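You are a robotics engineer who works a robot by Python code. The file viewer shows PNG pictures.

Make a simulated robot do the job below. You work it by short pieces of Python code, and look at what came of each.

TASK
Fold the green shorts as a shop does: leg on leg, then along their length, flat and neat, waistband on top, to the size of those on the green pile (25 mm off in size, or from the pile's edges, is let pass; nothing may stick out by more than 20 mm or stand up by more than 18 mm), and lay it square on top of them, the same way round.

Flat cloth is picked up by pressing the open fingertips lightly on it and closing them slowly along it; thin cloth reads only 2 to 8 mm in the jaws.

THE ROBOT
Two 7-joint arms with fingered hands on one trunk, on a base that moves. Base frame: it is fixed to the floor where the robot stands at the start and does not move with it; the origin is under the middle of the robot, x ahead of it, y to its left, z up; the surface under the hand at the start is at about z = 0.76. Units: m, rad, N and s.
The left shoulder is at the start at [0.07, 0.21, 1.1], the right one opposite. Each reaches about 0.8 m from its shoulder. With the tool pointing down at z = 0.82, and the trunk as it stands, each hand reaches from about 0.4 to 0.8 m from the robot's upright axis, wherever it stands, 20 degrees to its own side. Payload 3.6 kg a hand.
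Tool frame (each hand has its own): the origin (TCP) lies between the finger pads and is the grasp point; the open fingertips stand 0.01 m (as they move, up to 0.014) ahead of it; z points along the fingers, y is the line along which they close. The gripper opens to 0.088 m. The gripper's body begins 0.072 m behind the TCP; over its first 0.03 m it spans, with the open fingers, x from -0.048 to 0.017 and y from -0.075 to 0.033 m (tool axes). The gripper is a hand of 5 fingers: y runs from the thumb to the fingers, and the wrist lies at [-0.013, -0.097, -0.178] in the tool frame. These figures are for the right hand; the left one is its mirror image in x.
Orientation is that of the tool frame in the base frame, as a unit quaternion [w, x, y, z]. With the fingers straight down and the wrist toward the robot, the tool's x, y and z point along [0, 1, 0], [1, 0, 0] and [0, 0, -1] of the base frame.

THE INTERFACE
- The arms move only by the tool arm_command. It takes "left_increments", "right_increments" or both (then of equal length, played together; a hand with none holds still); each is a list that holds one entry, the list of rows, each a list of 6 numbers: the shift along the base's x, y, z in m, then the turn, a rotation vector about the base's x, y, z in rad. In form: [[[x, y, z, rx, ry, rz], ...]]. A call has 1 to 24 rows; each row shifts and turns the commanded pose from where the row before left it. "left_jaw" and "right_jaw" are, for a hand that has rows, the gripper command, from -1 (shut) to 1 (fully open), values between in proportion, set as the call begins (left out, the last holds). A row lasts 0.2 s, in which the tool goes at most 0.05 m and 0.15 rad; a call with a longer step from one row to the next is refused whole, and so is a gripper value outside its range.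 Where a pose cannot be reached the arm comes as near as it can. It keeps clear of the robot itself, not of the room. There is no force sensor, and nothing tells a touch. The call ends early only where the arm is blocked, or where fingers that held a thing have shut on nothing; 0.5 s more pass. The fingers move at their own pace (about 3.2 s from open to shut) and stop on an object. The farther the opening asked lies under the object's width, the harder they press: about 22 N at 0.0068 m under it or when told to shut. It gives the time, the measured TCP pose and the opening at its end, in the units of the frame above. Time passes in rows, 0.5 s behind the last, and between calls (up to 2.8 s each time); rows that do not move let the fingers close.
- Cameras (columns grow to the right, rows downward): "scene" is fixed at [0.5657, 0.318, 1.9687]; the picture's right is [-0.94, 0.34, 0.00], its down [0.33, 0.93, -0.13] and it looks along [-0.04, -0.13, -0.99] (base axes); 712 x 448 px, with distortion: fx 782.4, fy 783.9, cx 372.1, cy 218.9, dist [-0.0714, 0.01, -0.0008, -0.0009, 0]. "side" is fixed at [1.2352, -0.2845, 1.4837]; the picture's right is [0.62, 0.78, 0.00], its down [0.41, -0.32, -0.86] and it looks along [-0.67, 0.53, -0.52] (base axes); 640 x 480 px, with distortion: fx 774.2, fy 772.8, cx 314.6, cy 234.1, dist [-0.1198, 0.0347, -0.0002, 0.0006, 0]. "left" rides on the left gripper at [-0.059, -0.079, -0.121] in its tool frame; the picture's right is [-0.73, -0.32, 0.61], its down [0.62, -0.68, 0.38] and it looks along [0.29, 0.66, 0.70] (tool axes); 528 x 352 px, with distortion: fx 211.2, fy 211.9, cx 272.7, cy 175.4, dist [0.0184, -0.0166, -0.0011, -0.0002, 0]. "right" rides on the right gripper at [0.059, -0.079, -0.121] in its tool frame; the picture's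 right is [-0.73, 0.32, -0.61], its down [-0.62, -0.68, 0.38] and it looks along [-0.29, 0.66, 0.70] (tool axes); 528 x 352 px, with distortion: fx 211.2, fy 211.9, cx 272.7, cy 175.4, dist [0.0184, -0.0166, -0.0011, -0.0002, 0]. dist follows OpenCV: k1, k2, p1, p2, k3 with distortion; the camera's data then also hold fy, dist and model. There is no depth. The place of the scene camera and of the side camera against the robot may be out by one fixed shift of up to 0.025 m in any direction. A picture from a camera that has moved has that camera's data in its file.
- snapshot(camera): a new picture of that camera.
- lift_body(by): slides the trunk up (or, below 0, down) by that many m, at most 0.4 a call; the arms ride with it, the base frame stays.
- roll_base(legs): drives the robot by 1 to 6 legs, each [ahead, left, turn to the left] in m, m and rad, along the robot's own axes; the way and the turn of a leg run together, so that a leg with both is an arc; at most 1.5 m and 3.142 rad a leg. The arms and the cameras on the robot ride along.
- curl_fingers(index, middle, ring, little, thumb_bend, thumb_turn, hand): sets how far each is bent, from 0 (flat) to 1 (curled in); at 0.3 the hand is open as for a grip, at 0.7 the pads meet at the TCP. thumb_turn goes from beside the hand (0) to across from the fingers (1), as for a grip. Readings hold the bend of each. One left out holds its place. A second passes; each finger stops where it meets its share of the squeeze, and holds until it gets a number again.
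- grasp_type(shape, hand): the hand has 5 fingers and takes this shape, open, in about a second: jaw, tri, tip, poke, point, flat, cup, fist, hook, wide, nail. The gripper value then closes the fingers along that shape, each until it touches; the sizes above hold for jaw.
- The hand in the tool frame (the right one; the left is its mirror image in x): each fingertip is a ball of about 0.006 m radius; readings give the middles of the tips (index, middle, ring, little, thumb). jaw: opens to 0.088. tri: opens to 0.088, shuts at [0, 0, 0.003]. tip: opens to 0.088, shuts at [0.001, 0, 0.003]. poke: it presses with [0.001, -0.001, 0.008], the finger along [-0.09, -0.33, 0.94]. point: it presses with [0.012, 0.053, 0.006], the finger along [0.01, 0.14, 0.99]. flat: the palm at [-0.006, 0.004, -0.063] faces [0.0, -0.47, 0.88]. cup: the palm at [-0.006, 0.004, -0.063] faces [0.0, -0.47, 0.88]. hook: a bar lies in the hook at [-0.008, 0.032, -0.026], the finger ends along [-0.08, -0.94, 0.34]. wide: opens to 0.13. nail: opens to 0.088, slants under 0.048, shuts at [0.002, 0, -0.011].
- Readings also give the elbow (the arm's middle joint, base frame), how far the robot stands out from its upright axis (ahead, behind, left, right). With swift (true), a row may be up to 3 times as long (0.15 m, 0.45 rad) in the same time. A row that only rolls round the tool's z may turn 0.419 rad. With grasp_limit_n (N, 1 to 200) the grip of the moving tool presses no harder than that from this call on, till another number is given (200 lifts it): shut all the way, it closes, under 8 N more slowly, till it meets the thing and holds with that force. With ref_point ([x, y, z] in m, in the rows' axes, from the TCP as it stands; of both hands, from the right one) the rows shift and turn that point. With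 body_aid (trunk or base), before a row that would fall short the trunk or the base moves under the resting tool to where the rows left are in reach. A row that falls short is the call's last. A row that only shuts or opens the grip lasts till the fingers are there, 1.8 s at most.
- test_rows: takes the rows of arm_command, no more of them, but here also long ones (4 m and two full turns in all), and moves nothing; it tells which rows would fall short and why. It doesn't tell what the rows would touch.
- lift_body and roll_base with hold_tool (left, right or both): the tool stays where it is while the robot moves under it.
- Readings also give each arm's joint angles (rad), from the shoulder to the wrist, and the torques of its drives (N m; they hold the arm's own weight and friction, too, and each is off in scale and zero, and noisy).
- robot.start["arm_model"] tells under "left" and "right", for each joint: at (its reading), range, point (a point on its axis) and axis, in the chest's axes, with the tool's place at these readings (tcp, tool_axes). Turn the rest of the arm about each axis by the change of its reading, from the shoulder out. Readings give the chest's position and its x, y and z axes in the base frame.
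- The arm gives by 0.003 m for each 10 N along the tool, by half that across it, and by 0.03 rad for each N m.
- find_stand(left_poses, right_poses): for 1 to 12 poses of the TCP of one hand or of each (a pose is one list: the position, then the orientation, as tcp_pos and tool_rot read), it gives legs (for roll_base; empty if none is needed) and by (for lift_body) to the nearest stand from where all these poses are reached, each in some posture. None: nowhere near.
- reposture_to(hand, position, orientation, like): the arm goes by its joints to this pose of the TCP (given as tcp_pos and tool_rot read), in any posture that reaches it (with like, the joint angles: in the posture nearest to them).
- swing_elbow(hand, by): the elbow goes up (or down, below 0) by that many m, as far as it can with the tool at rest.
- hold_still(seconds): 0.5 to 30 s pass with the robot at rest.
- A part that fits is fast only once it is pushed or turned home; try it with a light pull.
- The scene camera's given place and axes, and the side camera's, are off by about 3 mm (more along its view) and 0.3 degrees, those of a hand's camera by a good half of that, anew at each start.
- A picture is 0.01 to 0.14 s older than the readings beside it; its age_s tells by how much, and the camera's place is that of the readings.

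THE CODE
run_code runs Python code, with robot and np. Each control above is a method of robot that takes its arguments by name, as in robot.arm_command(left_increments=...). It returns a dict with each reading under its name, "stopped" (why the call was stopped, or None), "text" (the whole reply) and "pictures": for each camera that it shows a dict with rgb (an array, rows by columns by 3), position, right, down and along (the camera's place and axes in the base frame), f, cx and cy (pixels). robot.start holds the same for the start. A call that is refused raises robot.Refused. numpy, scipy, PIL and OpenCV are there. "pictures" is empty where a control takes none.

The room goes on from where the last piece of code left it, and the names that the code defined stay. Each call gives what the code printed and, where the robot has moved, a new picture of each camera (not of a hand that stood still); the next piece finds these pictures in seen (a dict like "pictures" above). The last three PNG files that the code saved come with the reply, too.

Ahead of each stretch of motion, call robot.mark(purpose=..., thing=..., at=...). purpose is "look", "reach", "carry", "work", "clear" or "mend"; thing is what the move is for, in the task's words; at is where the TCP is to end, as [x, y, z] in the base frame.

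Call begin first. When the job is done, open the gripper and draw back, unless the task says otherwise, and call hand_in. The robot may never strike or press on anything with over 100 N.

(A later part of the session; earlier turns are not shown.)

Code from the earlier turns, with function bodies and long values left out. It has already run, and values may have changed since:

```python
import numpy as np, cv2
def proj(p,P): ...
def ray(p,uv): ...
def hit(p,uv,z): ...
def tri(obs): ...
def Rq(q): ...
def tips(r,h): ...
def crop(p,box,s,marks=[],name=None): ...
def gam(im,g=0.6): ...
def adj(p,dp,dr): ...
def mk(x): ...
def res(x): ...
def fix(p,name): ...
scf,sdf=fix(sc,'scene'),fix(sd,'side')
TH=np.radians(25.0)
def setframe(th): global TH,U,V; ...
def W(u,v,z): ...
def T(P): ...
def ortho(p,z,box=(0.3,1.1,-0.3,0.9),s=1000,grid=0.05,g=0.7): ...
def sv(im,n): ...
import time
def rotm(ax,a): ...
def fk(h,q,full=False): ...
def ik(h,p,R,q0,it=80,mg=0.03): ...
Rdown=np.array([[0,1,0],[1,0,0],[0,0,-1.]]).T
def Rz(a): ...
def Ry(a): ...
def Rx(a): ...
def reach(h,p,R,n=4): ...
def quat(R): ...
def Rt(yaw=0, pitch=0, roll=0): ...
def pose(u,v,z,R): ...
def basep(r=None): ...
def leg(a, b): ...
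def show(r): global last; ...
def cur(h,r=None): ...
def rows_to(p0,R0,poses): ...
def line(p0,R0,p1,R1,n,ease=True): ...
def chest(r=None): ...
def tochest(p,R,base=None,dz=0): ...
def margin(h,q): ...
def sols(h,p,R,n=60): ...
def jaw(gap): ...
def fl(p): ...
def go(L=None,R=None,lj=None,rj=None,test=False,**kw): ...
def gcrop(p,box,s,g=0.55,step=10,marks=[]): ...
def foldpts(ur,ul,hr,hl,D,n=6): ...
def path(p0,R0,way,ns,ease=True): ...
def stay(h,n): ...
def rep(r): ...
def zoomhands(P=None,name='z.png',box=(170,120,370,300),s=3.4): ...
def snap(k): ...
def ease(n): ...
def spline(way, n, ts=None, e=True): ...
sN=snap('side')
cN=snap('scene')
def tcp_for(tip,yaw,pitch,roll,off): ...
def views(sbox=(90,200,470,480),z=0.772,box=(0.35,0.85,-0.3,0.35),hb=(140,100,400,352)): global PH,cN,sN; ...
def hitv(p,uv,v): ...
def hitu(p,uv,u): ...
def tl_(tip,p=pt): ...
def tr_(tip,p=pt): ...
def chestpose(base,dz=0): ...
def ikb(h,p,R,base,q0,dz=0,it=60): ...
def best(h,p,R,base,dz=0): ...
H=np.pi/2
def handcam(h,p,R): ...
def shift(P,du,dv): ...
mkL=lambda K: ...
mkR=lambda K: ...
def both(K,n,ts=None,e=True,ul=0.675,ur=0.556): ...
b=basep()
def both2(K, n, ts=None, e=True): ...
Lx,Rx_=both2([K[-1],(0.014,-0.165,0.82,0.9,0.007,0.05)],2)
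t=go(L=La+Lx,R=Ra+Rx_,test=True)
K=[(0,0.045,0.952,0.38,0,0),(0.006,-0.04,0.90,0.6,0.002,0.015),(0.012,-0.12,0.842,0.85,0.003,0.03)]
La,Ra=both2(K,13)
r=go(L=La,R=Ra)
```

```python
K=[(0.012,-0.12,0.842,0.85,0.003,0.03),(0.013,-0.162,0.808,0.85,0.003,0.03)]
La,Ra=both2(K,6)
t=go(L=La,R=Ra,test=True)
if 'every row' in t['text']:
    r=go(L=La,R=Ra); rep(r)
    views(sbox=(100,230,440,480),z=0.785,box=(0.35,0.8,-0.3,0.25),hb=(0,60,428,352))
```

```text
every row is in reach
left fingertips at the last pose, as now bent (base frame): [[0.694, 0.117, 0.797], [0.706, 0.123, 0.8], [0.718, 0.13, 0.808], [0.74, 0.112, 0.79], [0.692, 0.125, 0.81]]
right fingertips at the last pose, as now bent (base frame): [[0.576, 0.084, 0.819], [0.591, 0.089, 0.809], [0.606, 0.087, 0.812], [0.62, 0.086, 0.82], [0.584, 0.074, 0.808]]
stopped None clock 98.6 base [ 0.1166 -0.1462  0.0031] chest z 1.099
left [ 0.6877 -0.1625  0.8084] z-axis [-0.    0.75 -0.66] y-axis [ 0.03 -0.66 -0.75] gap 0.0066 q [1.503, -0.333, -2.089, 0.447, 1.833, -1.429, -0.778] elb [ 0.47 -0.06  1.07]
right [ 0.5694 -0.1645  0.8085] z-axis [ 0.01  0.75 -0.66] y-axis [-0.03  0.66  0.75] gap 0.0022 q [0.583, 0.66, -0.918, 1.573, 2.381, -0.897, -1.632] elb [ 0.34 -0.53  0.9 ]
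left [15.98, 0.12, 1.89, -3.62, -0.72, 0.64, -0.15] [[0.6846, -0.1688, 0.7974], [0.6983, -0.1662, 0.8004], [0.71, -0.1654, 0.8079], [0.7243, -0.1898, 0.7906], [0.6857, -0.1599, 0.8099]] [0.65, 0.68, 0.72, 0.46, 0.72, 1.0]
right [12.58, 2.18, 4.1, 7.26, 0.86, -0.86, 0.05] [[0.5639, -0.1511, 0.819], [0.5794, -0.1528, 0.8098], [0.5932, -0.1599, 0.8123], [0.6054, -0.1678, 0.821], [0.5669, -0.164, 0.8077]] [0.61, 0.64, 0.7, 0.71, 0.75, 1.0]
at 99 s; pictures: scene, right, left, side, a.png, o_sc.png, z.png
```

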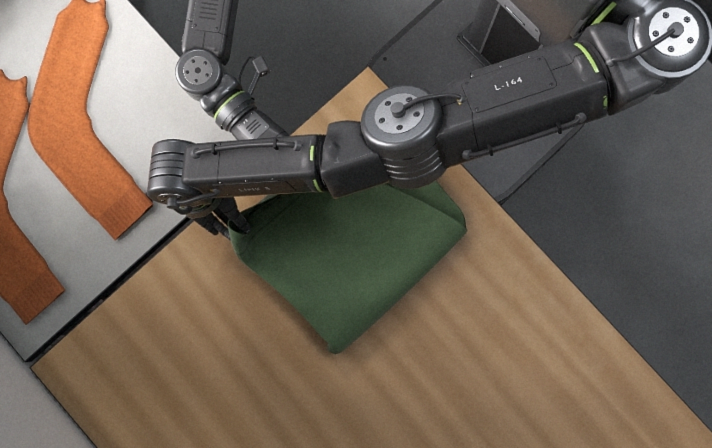

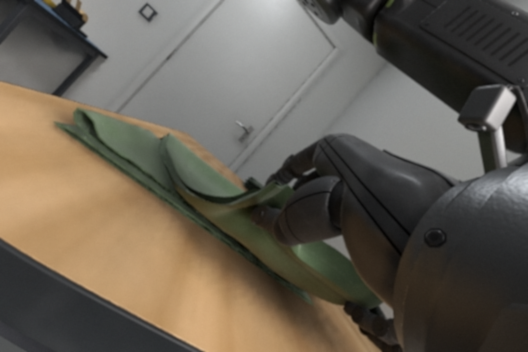

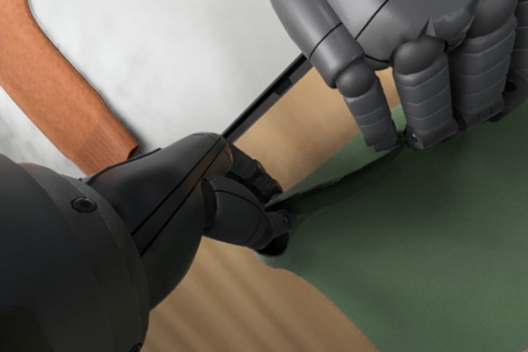

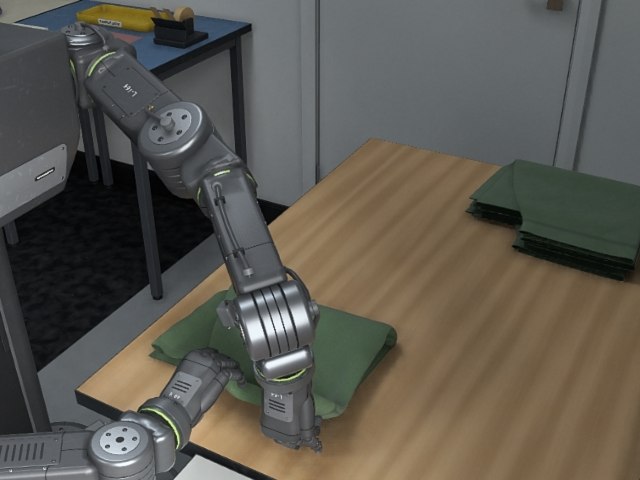

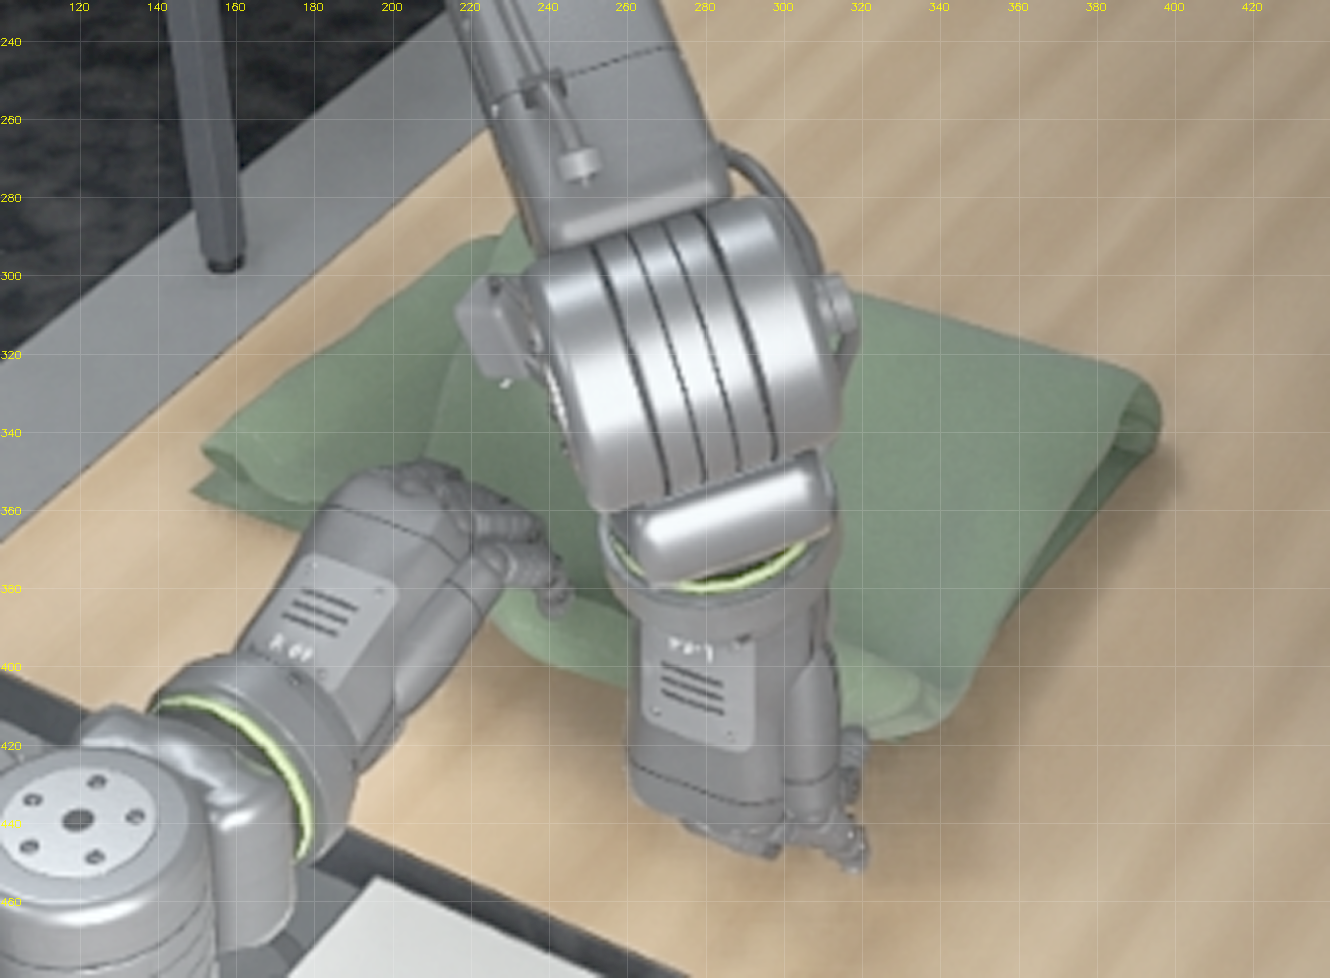

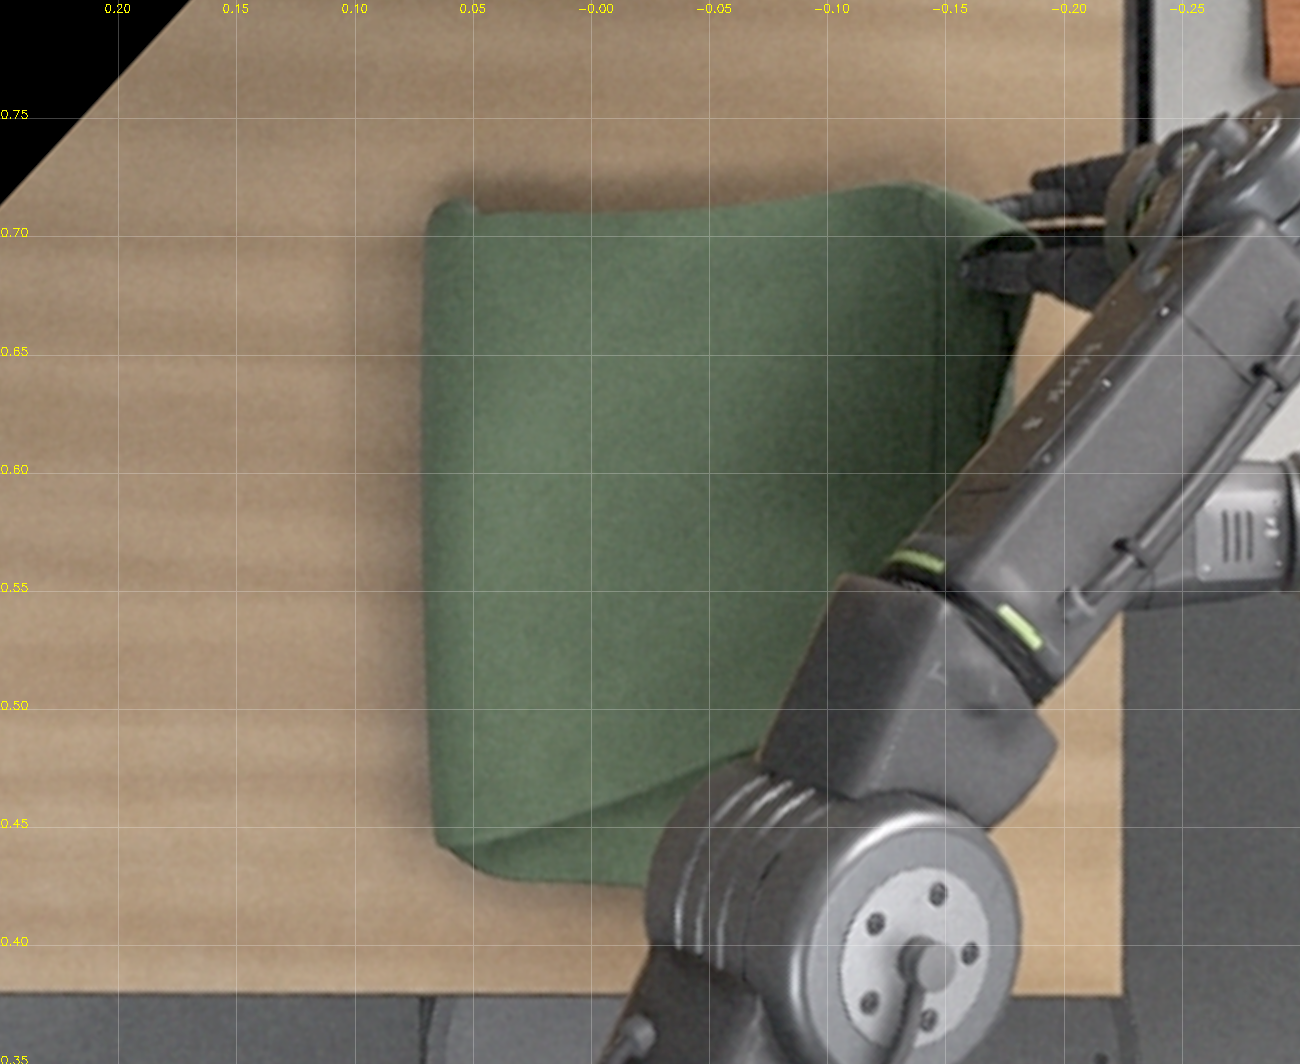

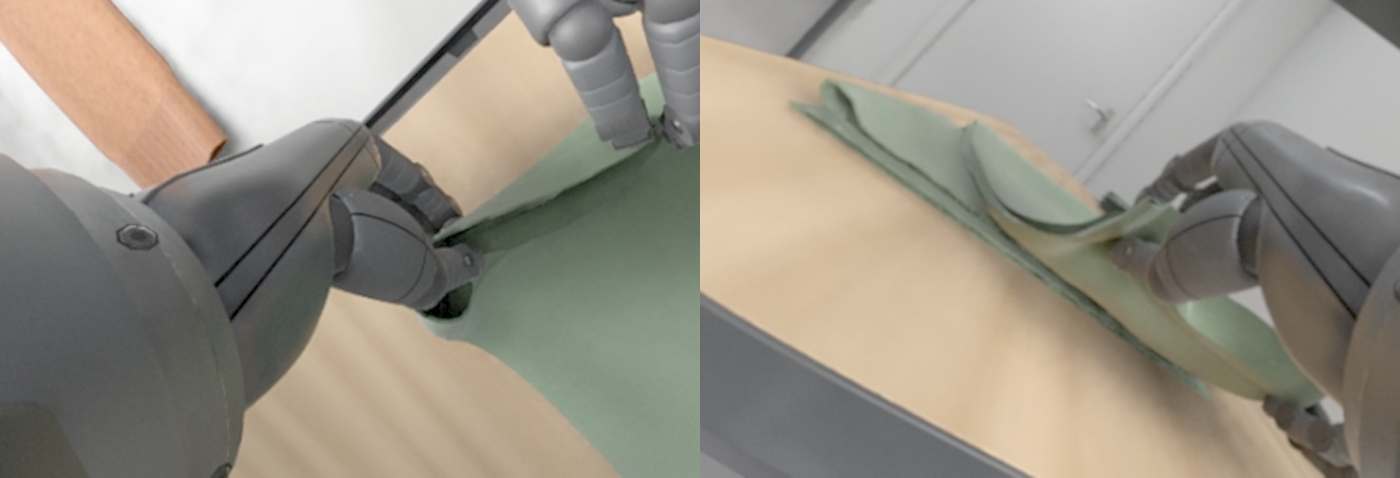

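```python
La=spline([(0.688,-0.159,0.808,-H+0.03,0,0.85),(0.688,-0.163,0.808,-H+0.03,0,0.82),(0.684,-0.205,0.808,-H+0.1,0,0.55)],12,ts=[0,0.4,1],e=False)
Ra=spline([(0.569,-0.162,0.808,H+0.03,0,0.85),(0.569,-0.166,0.808,H+0.03,0,0.82),(0.565,-0.215,0.808,H,0,0.6)],12,ts=[0,0.4,1],e=False)
t=go(L=La,R=Ra,test=True)
if 'every row' in t['text']:
    robot.mark(purpose='clear',thing='green shorts',at=fl(Ra[-1][0]))
    r=go(L=La,R=Ra,lj=jaw(0.035),rj=jaw(0.035)); rep(r)
    views(sbox=(100,230,440,480),z=0.785,box=(0.35,0.8,-0.3,0.25),hb=(0,60,428,352))
```

```text
every row is in reach
left fingertips at the last pose, as now bent (base frame): [[0.711, 0.07, 0.799], [0.722, 0.078, 0.802], [0.731, 0.087, 0.81], [0.757, 0.068, 0.801], [0.706, 0.081, 0.809]]
right fingertips at the last pose, as now bent (base frame): [[0.593, 0.036, 0.815], [0.609, 0.038, 0.806], [0.623, 0.037, 0.81], [0.637, 0.037, 0.82], [0.602, 0.024, 0.808]]
stopped None clock 102.4 base [ 0.1166 -0.1462  0.0031] chest z 1.0994
left [ 0.6838 -0.2068  0.8082] z-axis [ 0.    0.53 -0.85] y-axis [ 0.1  -0.85 -0.52] gap 0.0358 q [1.485, -0.152, -1.787, 0.75, 1.67, -1.262, -0.593] elb [ 0.48 -0.01  1.07]
right [ 0.5643 -0.2153  0.8083] z-axis [ 0.    0.57 -0.82] y-axis [-0.    0.82  0.57] gap 0.0342 q [0.716, 0.85, -1.04, 1.712, 2.238, -0.843, -1.393] elb [ 0.34 -0.57  0.94]
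left [15.62, -0.12, 4.38, -0.5, 0.03, 0.06, 0.0] [[0.6813, -0.226, 0.7933], [0.6958, -0.225, 0.7934], [0.7093, -0.2255, 0.7967], [0.7208, -0.2307, 0.8053], [0.6822, -0.1852, 0.8183]] [0.54, 0.54, 0.54, 0.54, 0.54, 1.0]
right [15.75, 2.65, 6.36, 5.59, 0.47, 0.13, -0.04] [[0.5594, -0.1929, 0.8178], [0.573, -0.1923, 0.8181], [0.5877, -0.1957, 0.8216], [0.5999, -0.1996, 0.8311], [0.564, -0.2336, 0.792]] [0.54, 0.54, 0.54, 0.54, 0.54, 1.0]
at 102 s; pictures: scene, right, left, side, a.png, o_sc.png, z.png
```

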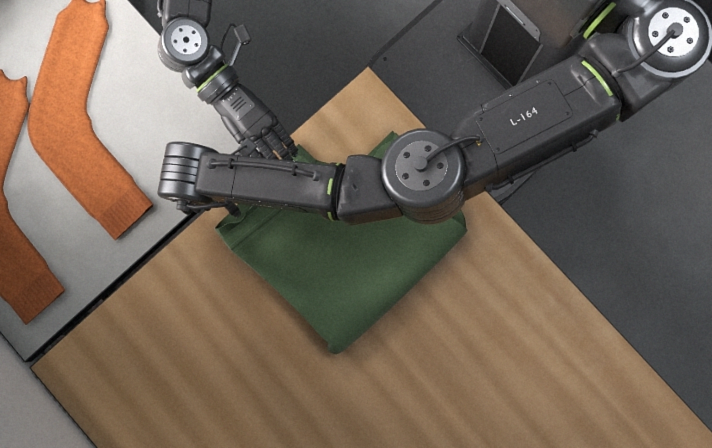

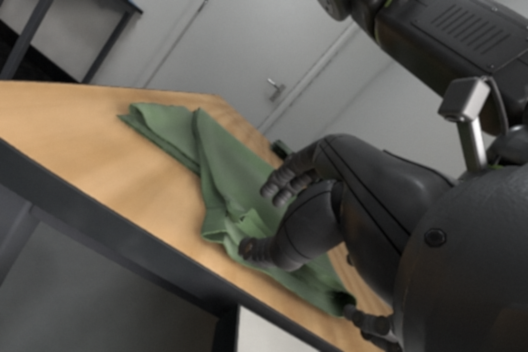

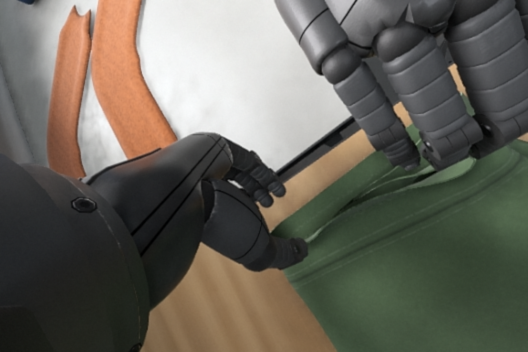

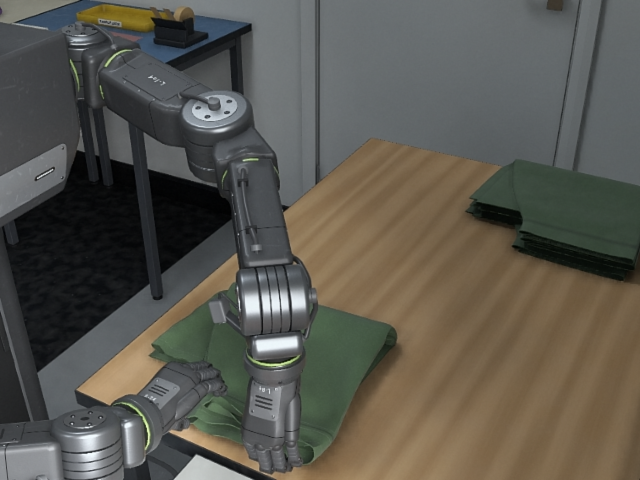

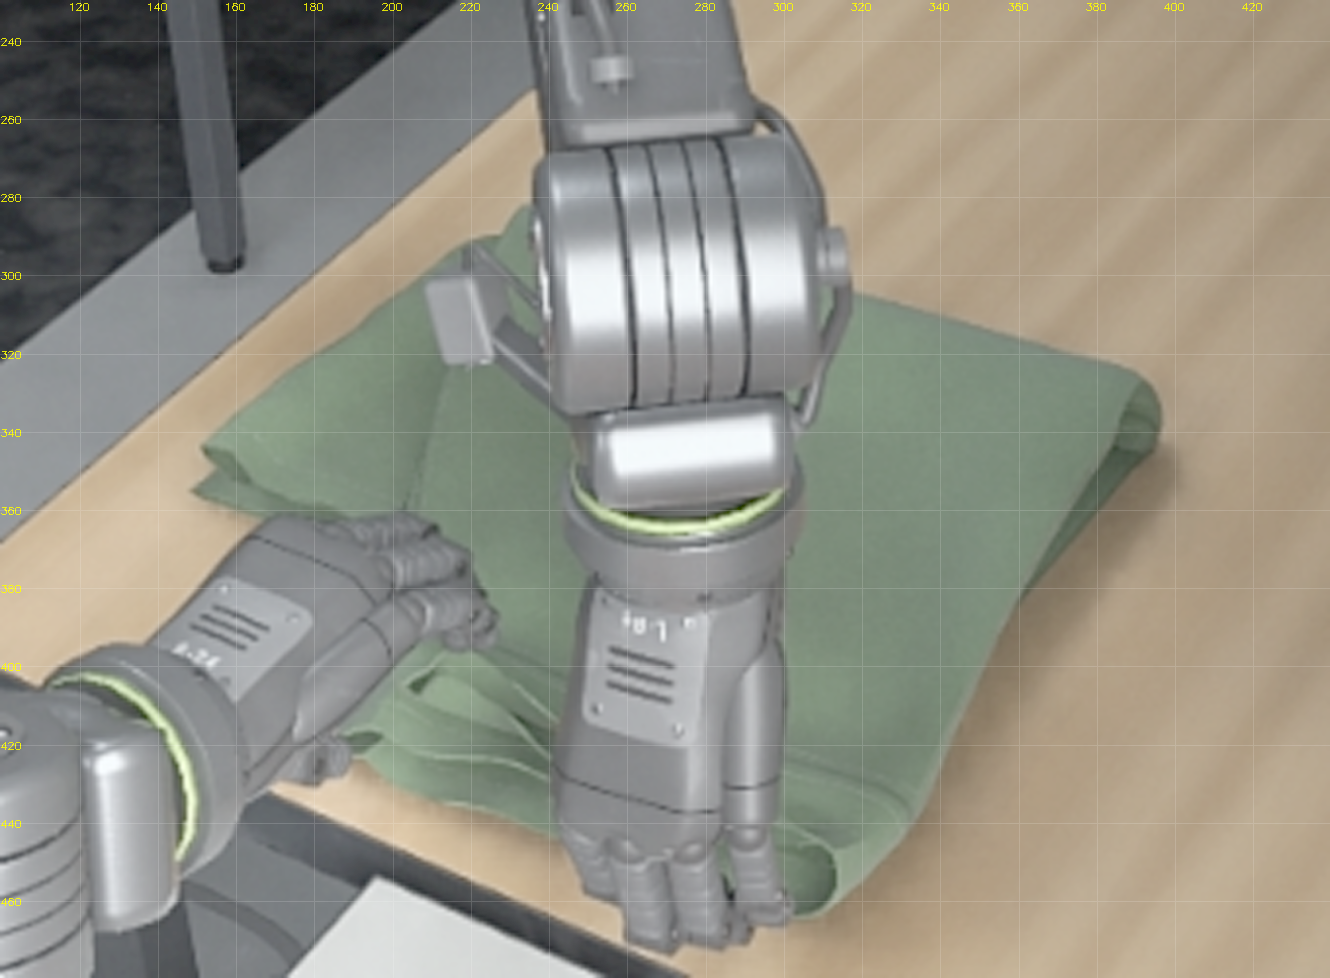

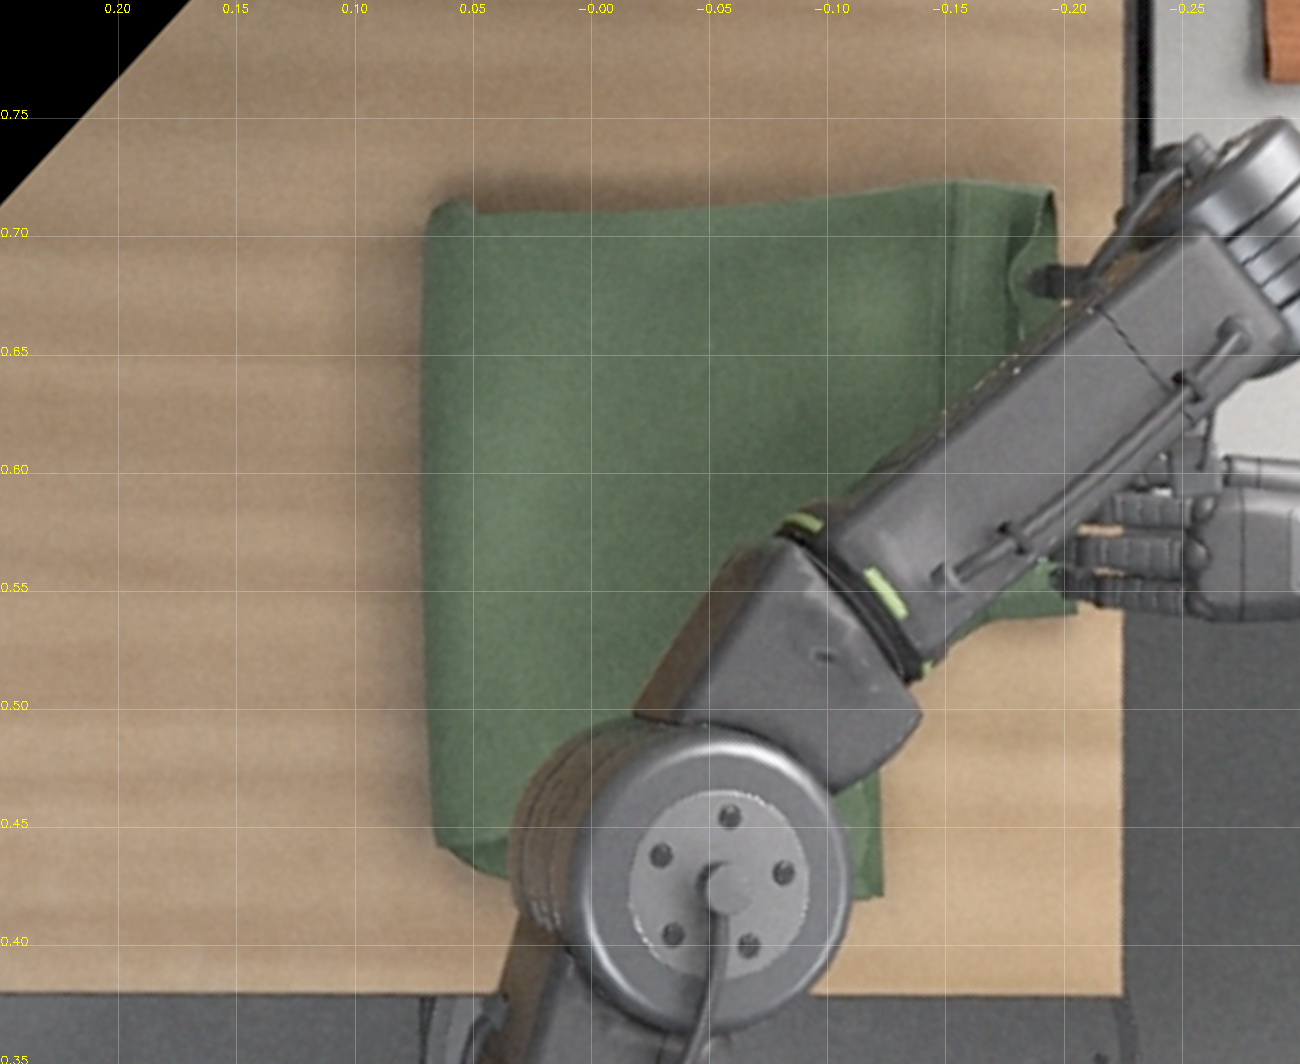

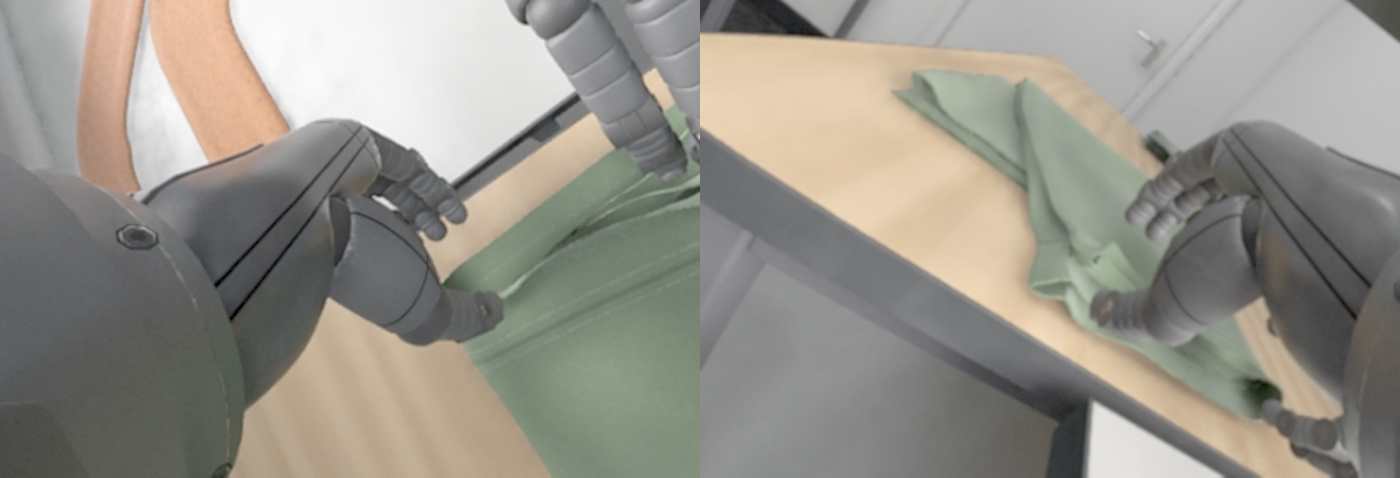

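```python
La=spline([(0.684,-0.205,0.808,-H+0.1,0,0.55),(0.665,-0.19,0.865,-H+0.25,0,0.35),(0.58,0.10,0.90,-0.7,0,0)],14,ts=[0,0.3,1])
Ra=spline([(0.565,-0.215,0.808,H,0,0.6),(0.555,-0.23,0.855,H,0,0.4),(0.54,-0.24,0.875,H,0,0.1)],14,ts=[0,0.3,1])
t=go(L=La,R=Ra,test=True)
if 'every row' in t['text']:
    robot.mark(purpose='clear',thing='green shorts',at=fl(La[-1][0]))
    r=go(L=La,R=Ra); rep(r)
    views(sbox=(130,260,420,480),z=0.785,box=(0.35,0.8,-0.3,0.25),hb=(100,0,528,352))
```

```text
every row is in reach
left fingertips at the last pose, as now bent (base frame): [[0.515, 0.307, 0.897], [0.519, 0.321, 0.897], [0.523, 0.334, 0.9], [0.528, 0.345, 0.91], [0.471, 0.326, 0.897]]
right fingertips at the last pose, as now bent (base frame): [[0.576, 0.011, 0.874], [0.589, 0.017, 0.874], [0.603, 0.022, 0.878], [0.614, 0.028, 0.888], [0.6, -0.031, 0.87]]
stopped None clock 106.6 base [ 0.1166 -0.1462  0.0031] chest z 1.0987
left [0.5797 0.0983 0.9009] z-axis [ 0.  0. -1.] y-axis [ 0.77 -0.64  0.  ] gap 0.0358 q [1.627, 1.333, -1.7, 2.122, 1.468, -0.855, 0.119] elb [0.28 0.35 1.1 ]
right [ 0.539  -0.2406  0.8752] z-axis [ 0.   0.1 -1. ] y-axis [-0.   1.   0.1] gap 0.0342 q [1.159, 0.949, -1.255, 2.026, 1.765, -1.019, -0.642] elb [ 0.38 -0.59  1.03]
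left [8.11, -0.92, 6.67, 0.34, -0.11, 0.36, 0.05] [[0.5948, 0.0793, 0.8983], [0.6046, 0.0901, 0.8979], [0.6132, 0.1005, 0.9011], [0.6213, 0.1087, 0.9111], [0.562, 0.114, 0.8981]] [0.54, 0.54, 0.54, 0.54, 0.54, 1.0]
right [14.88, 1.98, 7.32, 3.07, 0.26, 0.32, -0.12] [[0.5341, -0.2163, 0.8728], [0.5477, -0.2157, 0.8728], [0.5624, -0.217, 0.8775], [0.5746, -0.2159, 0.8877], [0.5387, -0.2645, 0.8697]] [0.54, 0.54, 0.54, 0.54, 0.54, 1.0]
at 107 s; pictures: scene, right, left, side, a.png, o_sc.png, z.png
```

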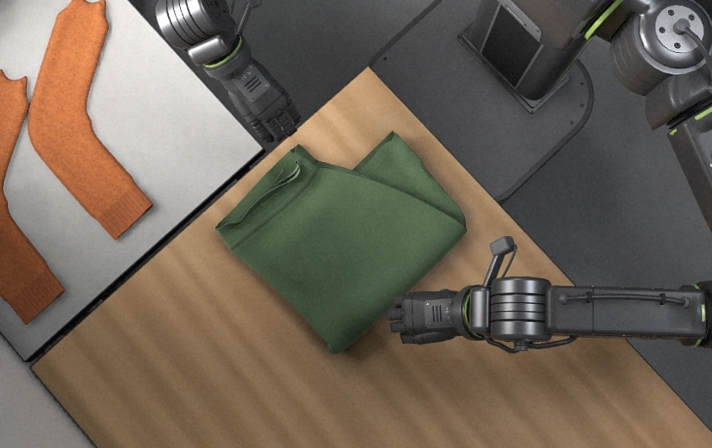

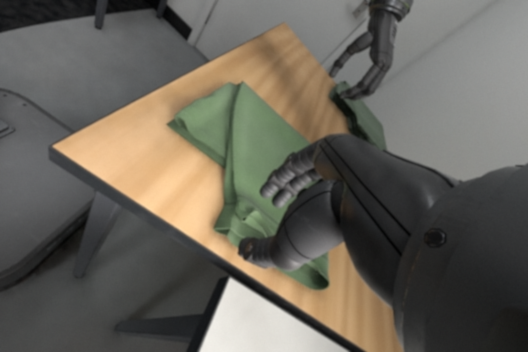

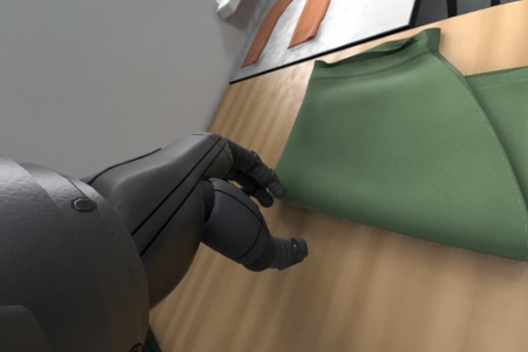

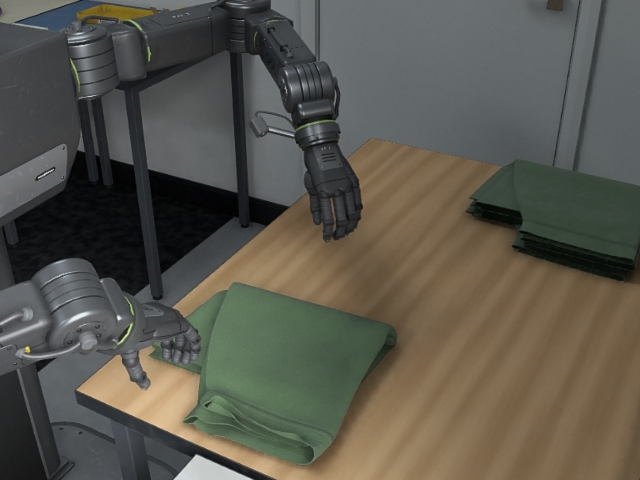

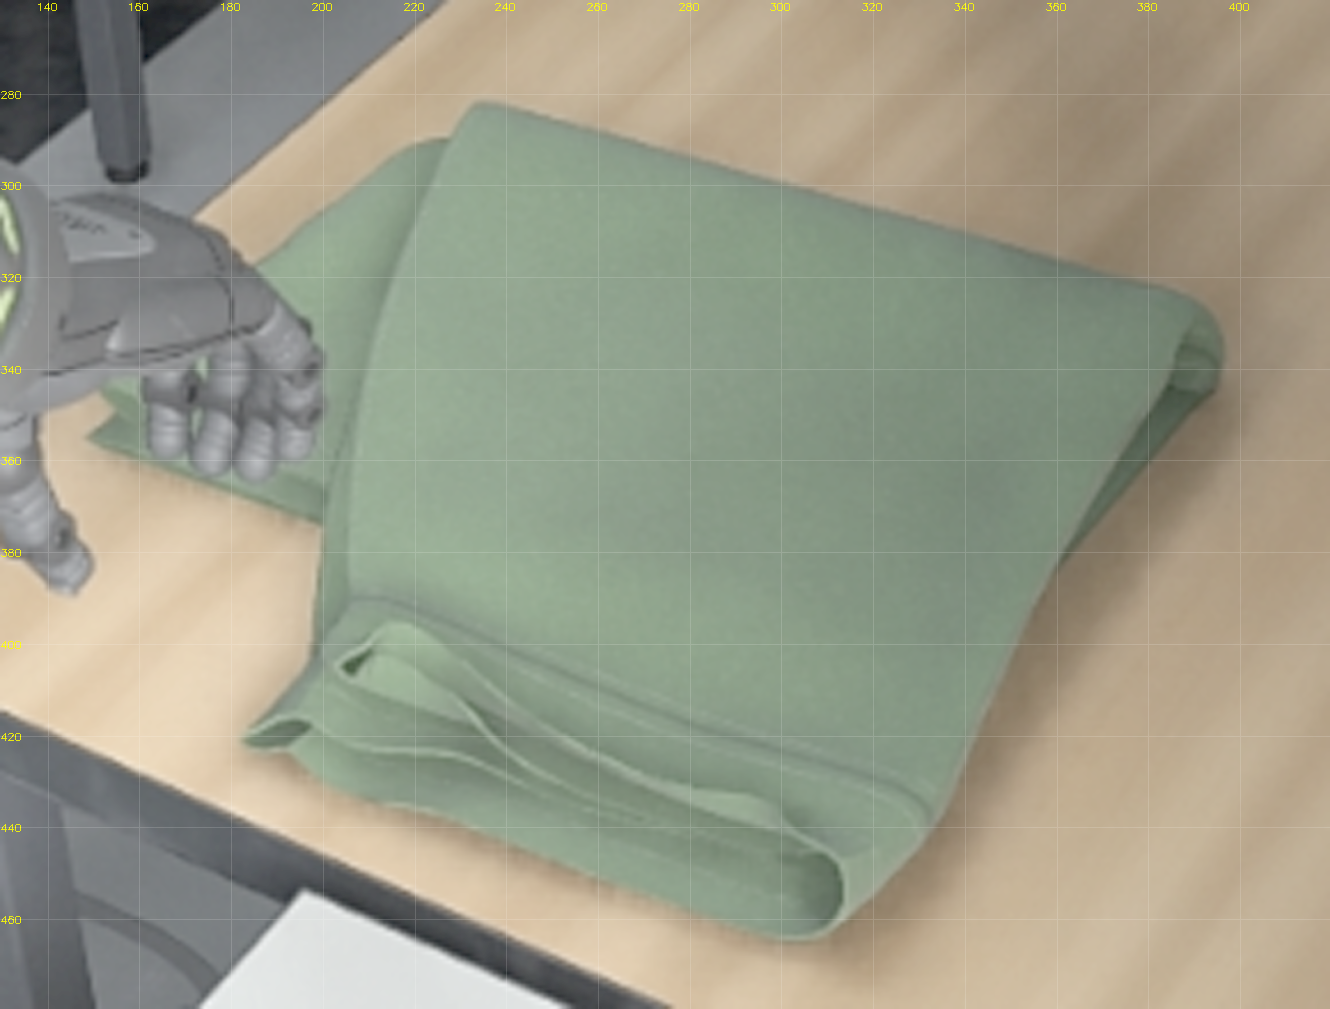

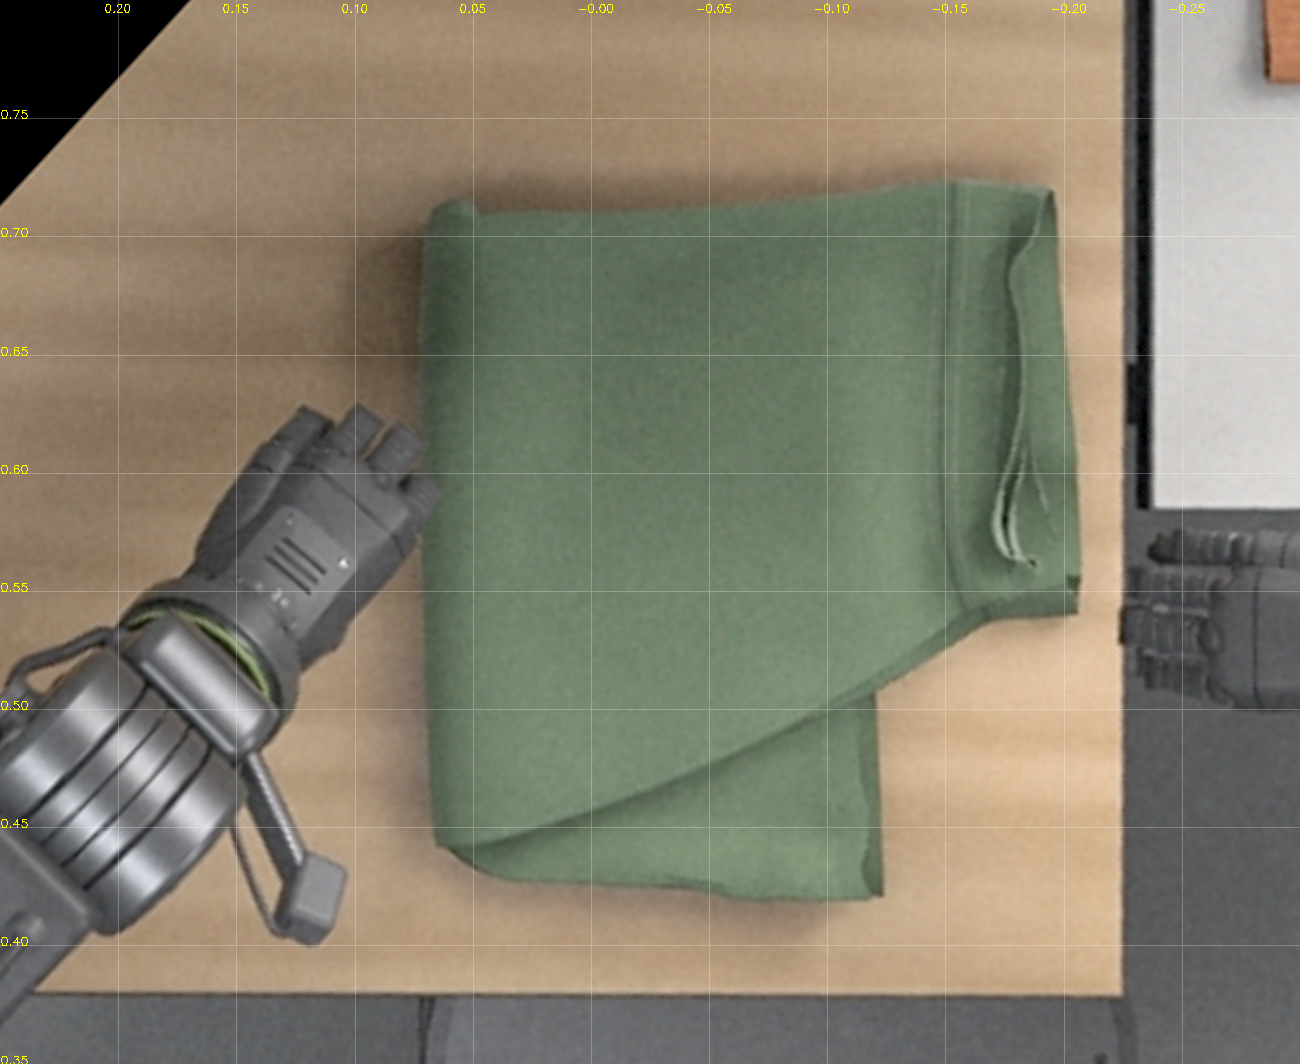

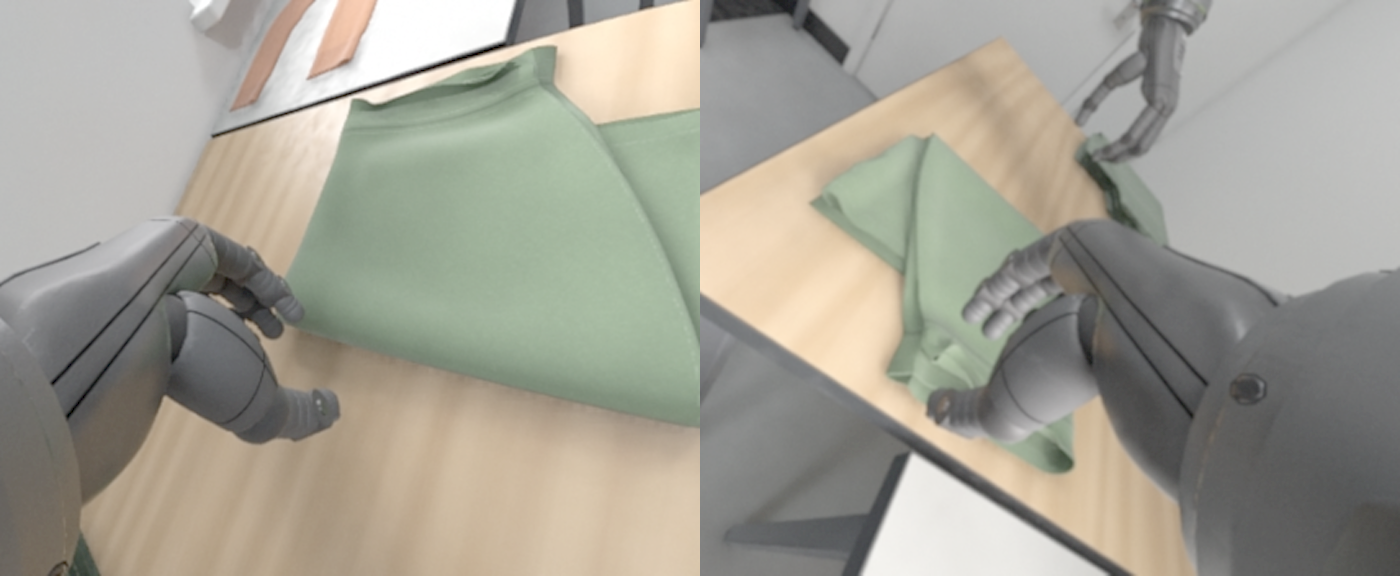

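```python
sv(gcrop(sN,(175,375,345,475),8,step=10),'a.png'); sv(gcrop(cN,(205,135,335,255),9,step=10),'b.png')
def both_v(uv,vs): return [np.round(hitv(sN,uv,v),3).tolist() for v in vs]
for nm_,uv,vs in [('curl near',(218,395.5),[-0.17]),('curl mid',(260,426),[-0.18]),('curl far',(296,433.5),[-0.175]),('loop top',(308,443),[-0.188]),('seam mid',(270,412),[-0.152]),('seam far',(322,429),[-0.152]),('seam near',(210,389.5),[-0.155]),('fold top near',(236,281.5),[0.055]),('fold top mid',(310,302),[0.06]),('fold top far',(384,322),[0.058])]:
    print(nm_,both_v(uv,vs))
for uv,u in [((370,363),0.708),((355,392),0.712),((386,335),0.708),((210,345),0.468),((205,375),0.505)]: print(uv,np.round(hitu(sN,uv,u),3))
```

```text
curl near [[0.569, -0.17, 0.792]]
curl mid [[0.637, -0.18, 0.78]]
curl far [[0.685, -0.175, 0.786]]
loop top [[0.709, -0.188, 0.794]]
seam mid [[0.635, -0.152, 0.778]]
seam far [[0.709, -0.152, 0.784]]
seam near [[0.546, -0.155, 0.779]]
fold top near [[0.449, 0.055, 0.79]]
fold top mid [[0.576, 0.06, 0.792]]
fold top far [[0.696, 0.058, 0.8]]
(370, 363) [ 0.708 -0.014  0.784]
(355, 392) [ 0.712 -0.067  0.777]
(386, 335) [0.708 0.038 0.796]
(210, 345) [ 0.468 -0.048  0.746]
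(205, 375) [ 0.505 -0.112  0.754]
at 107 s; pictures: a.png, b.png
```

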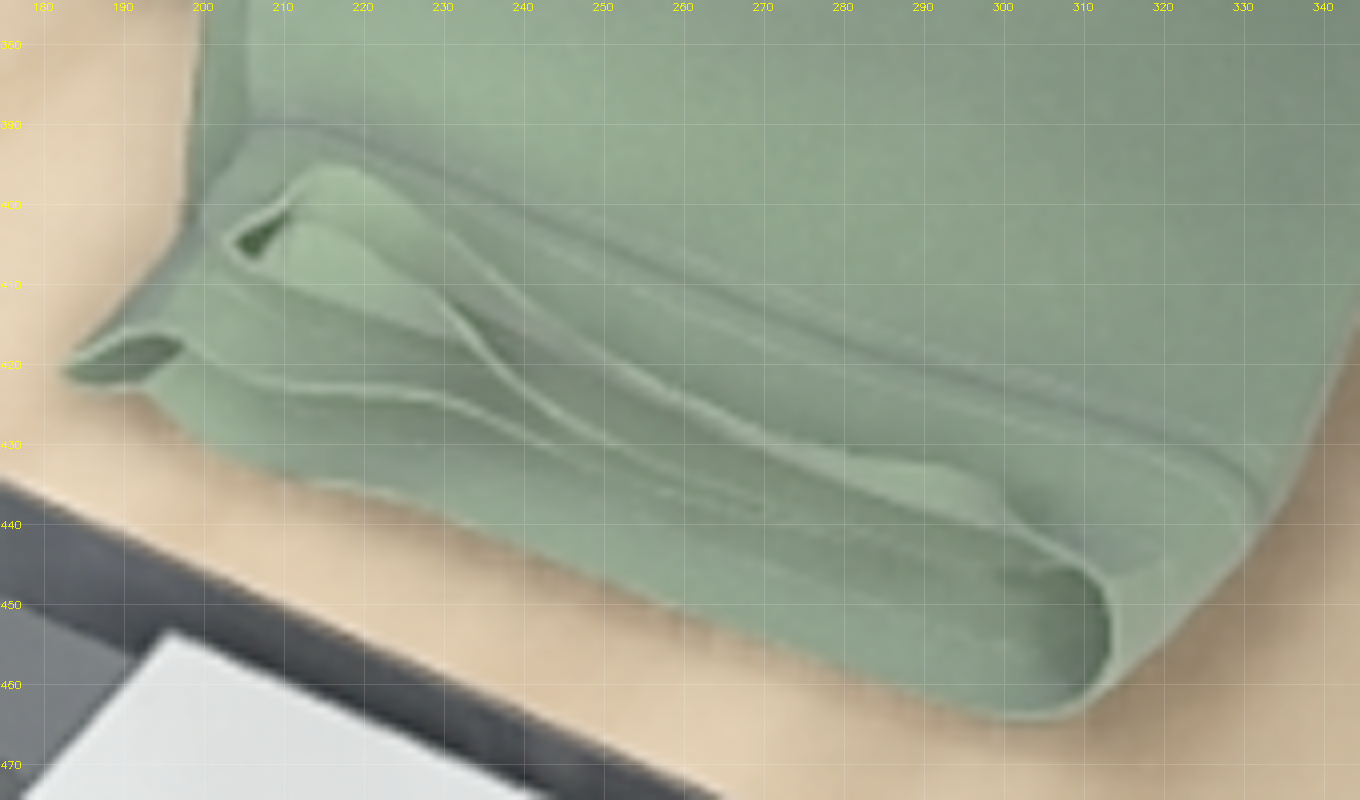

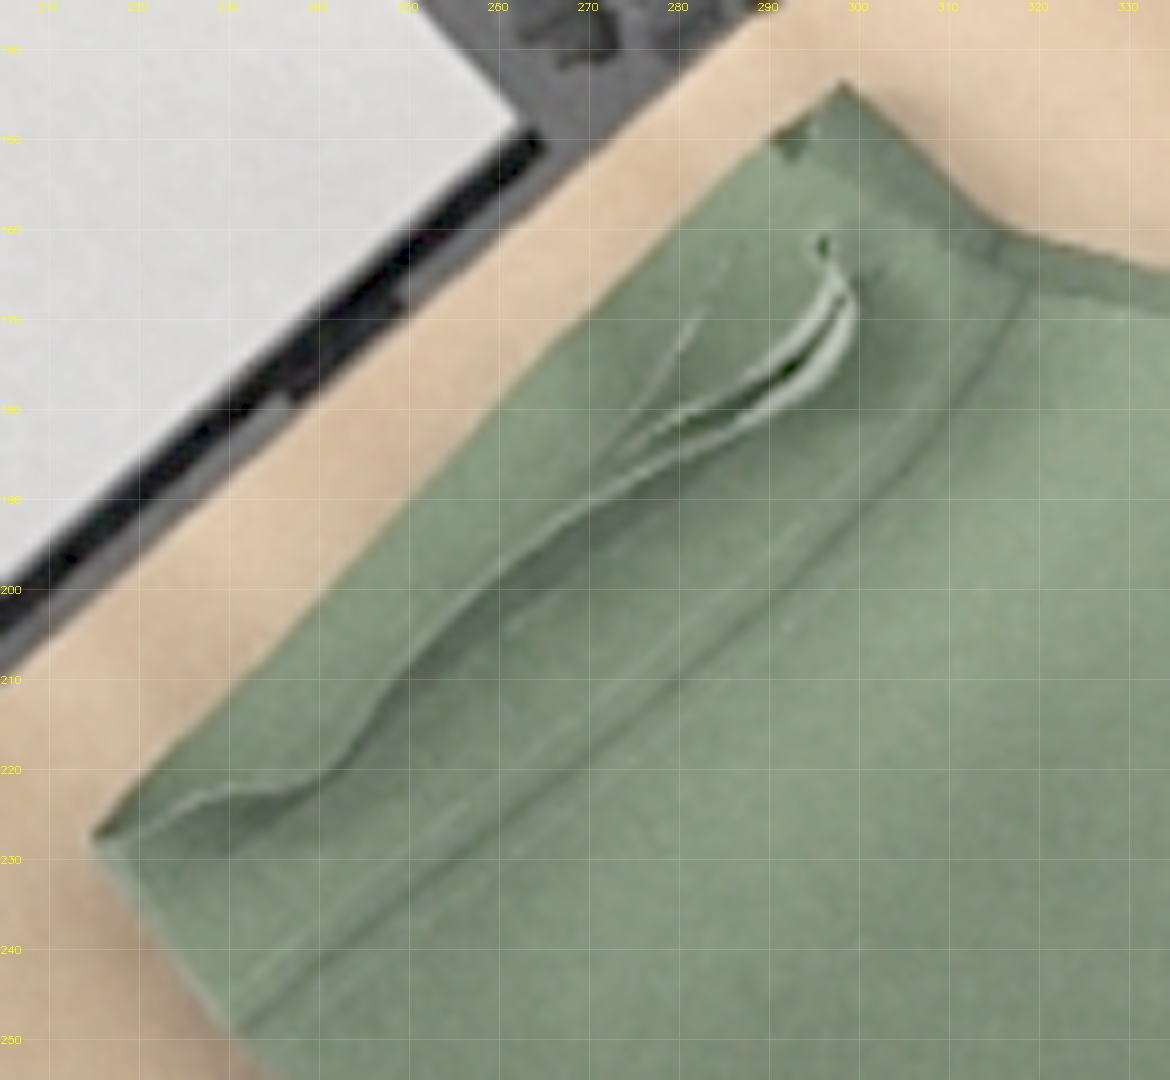

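```python
def Ro(yaw,p): return Rz(TH+yaw)@Ry(-p)@Rdown
def rr_dist(pt,base,hx=0.26,hy=0.225,rad=0.09):
    d=Rz(-base[2])[:2,:2]@(np.array(pt)-np.array(base[:2])); q=np.abs(d)-np.array([hx-rad,hy-rad])
    return np.linalg.norm(np.maximum(q,0))+min(max(q),0)-rad
LEGS=[(u,v) for u in(0.408,0.452) for v in(0.622,0.668,-0.198,-0.152)]
def clear(base):
    a=min(rr_dist(p,base) for p in LEGS)
    col=min(0.375-(base[0]+(Rz(base[2])[:2,:2]@np.array([-0.05,s*0.125]))[0]) for s in(1,-1))
    return a,col
SB=[1.5,0.5,-1.8,1.3,1.5,-0.9,0.3]
def tryik(h,p,R,base,dz):
    for s in (SB,[1.5,0.6,-1.9,1.6,0.3,-0.9,1.6],[1.0,0.6,-1.3,1.6,2.2,-0.9,-1.0]):
        q,e=ikb(h,p,R,base,s,dz,50)
        if e<1e-3: return q
    return None
D=np.radians
t0=time.time()
print('R: yaw45 p0,-.3,-.5 | yaw90 p0,-.3,-.5 || L: yaw-45 p.5,.9 | yaw-70 .5,.9 | yaw-90 .5,.9')
for hd in [0,15,30,45]:
    for bu in [0.30,0.34,0.38]:
        bv=0.45
        while clear((bu,bv,D(hd)))[0]<0.025: bv-=0.01
        base=(bu,bv,D(hd)); cl=clear(base)
        if cl[1]<0.025: continue
        for dz in [0.0]:
            s=''
            for yw in(45,90): s+=''.join('#' if tryik('right',W(0.95,0.635,0.825),Ro(D(yw),p),base,dz) is not None else '.' for p in(0,-0.3,-0.5))+' '
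            s+='| '
            for yw in(-45,-70,-90): s+=''.join('#' if tryik('left',W(0.735,0.635,0.825),Ro(D(yw),p),base,dz) is not None else '.' for p in(0.5,0.9))+' '
            print(hd,bu,round(bv,2),np.round(cl,3),s)
print(time.time()-t0)
sv(ortho(scf,0.22,box=(-0.4,0.4,-0.4,0.4),s=1000),'a.png')
```

```text
R: yaw45 p0,-.3,-.5 | yaw90 p0,-.3,-.5 || L: yaw-45 p.5,.9 | yaw-70 .5,.9 | yaw-90 .5,.9
0 0.3 0.37 [0.027 0.125] ... ... | ## ## #. 
0 0.34 0.37 [0.027 0.085] ... ... | ## ## #. 
0 0.38 0.37 [0.027 0.045] ... ... | ## ## ## 
15 0.3 0.33 [0.03  0.091] ... ... | ## ## #. 
15 0.34 0.33 [0.029 0.051] ... ... | ## ## #. 
30 0.3 0.3 [0.033 0.056] #.. ... | ## #. .. 
6.508988618850708
at 107 s; pictures: a.png
```

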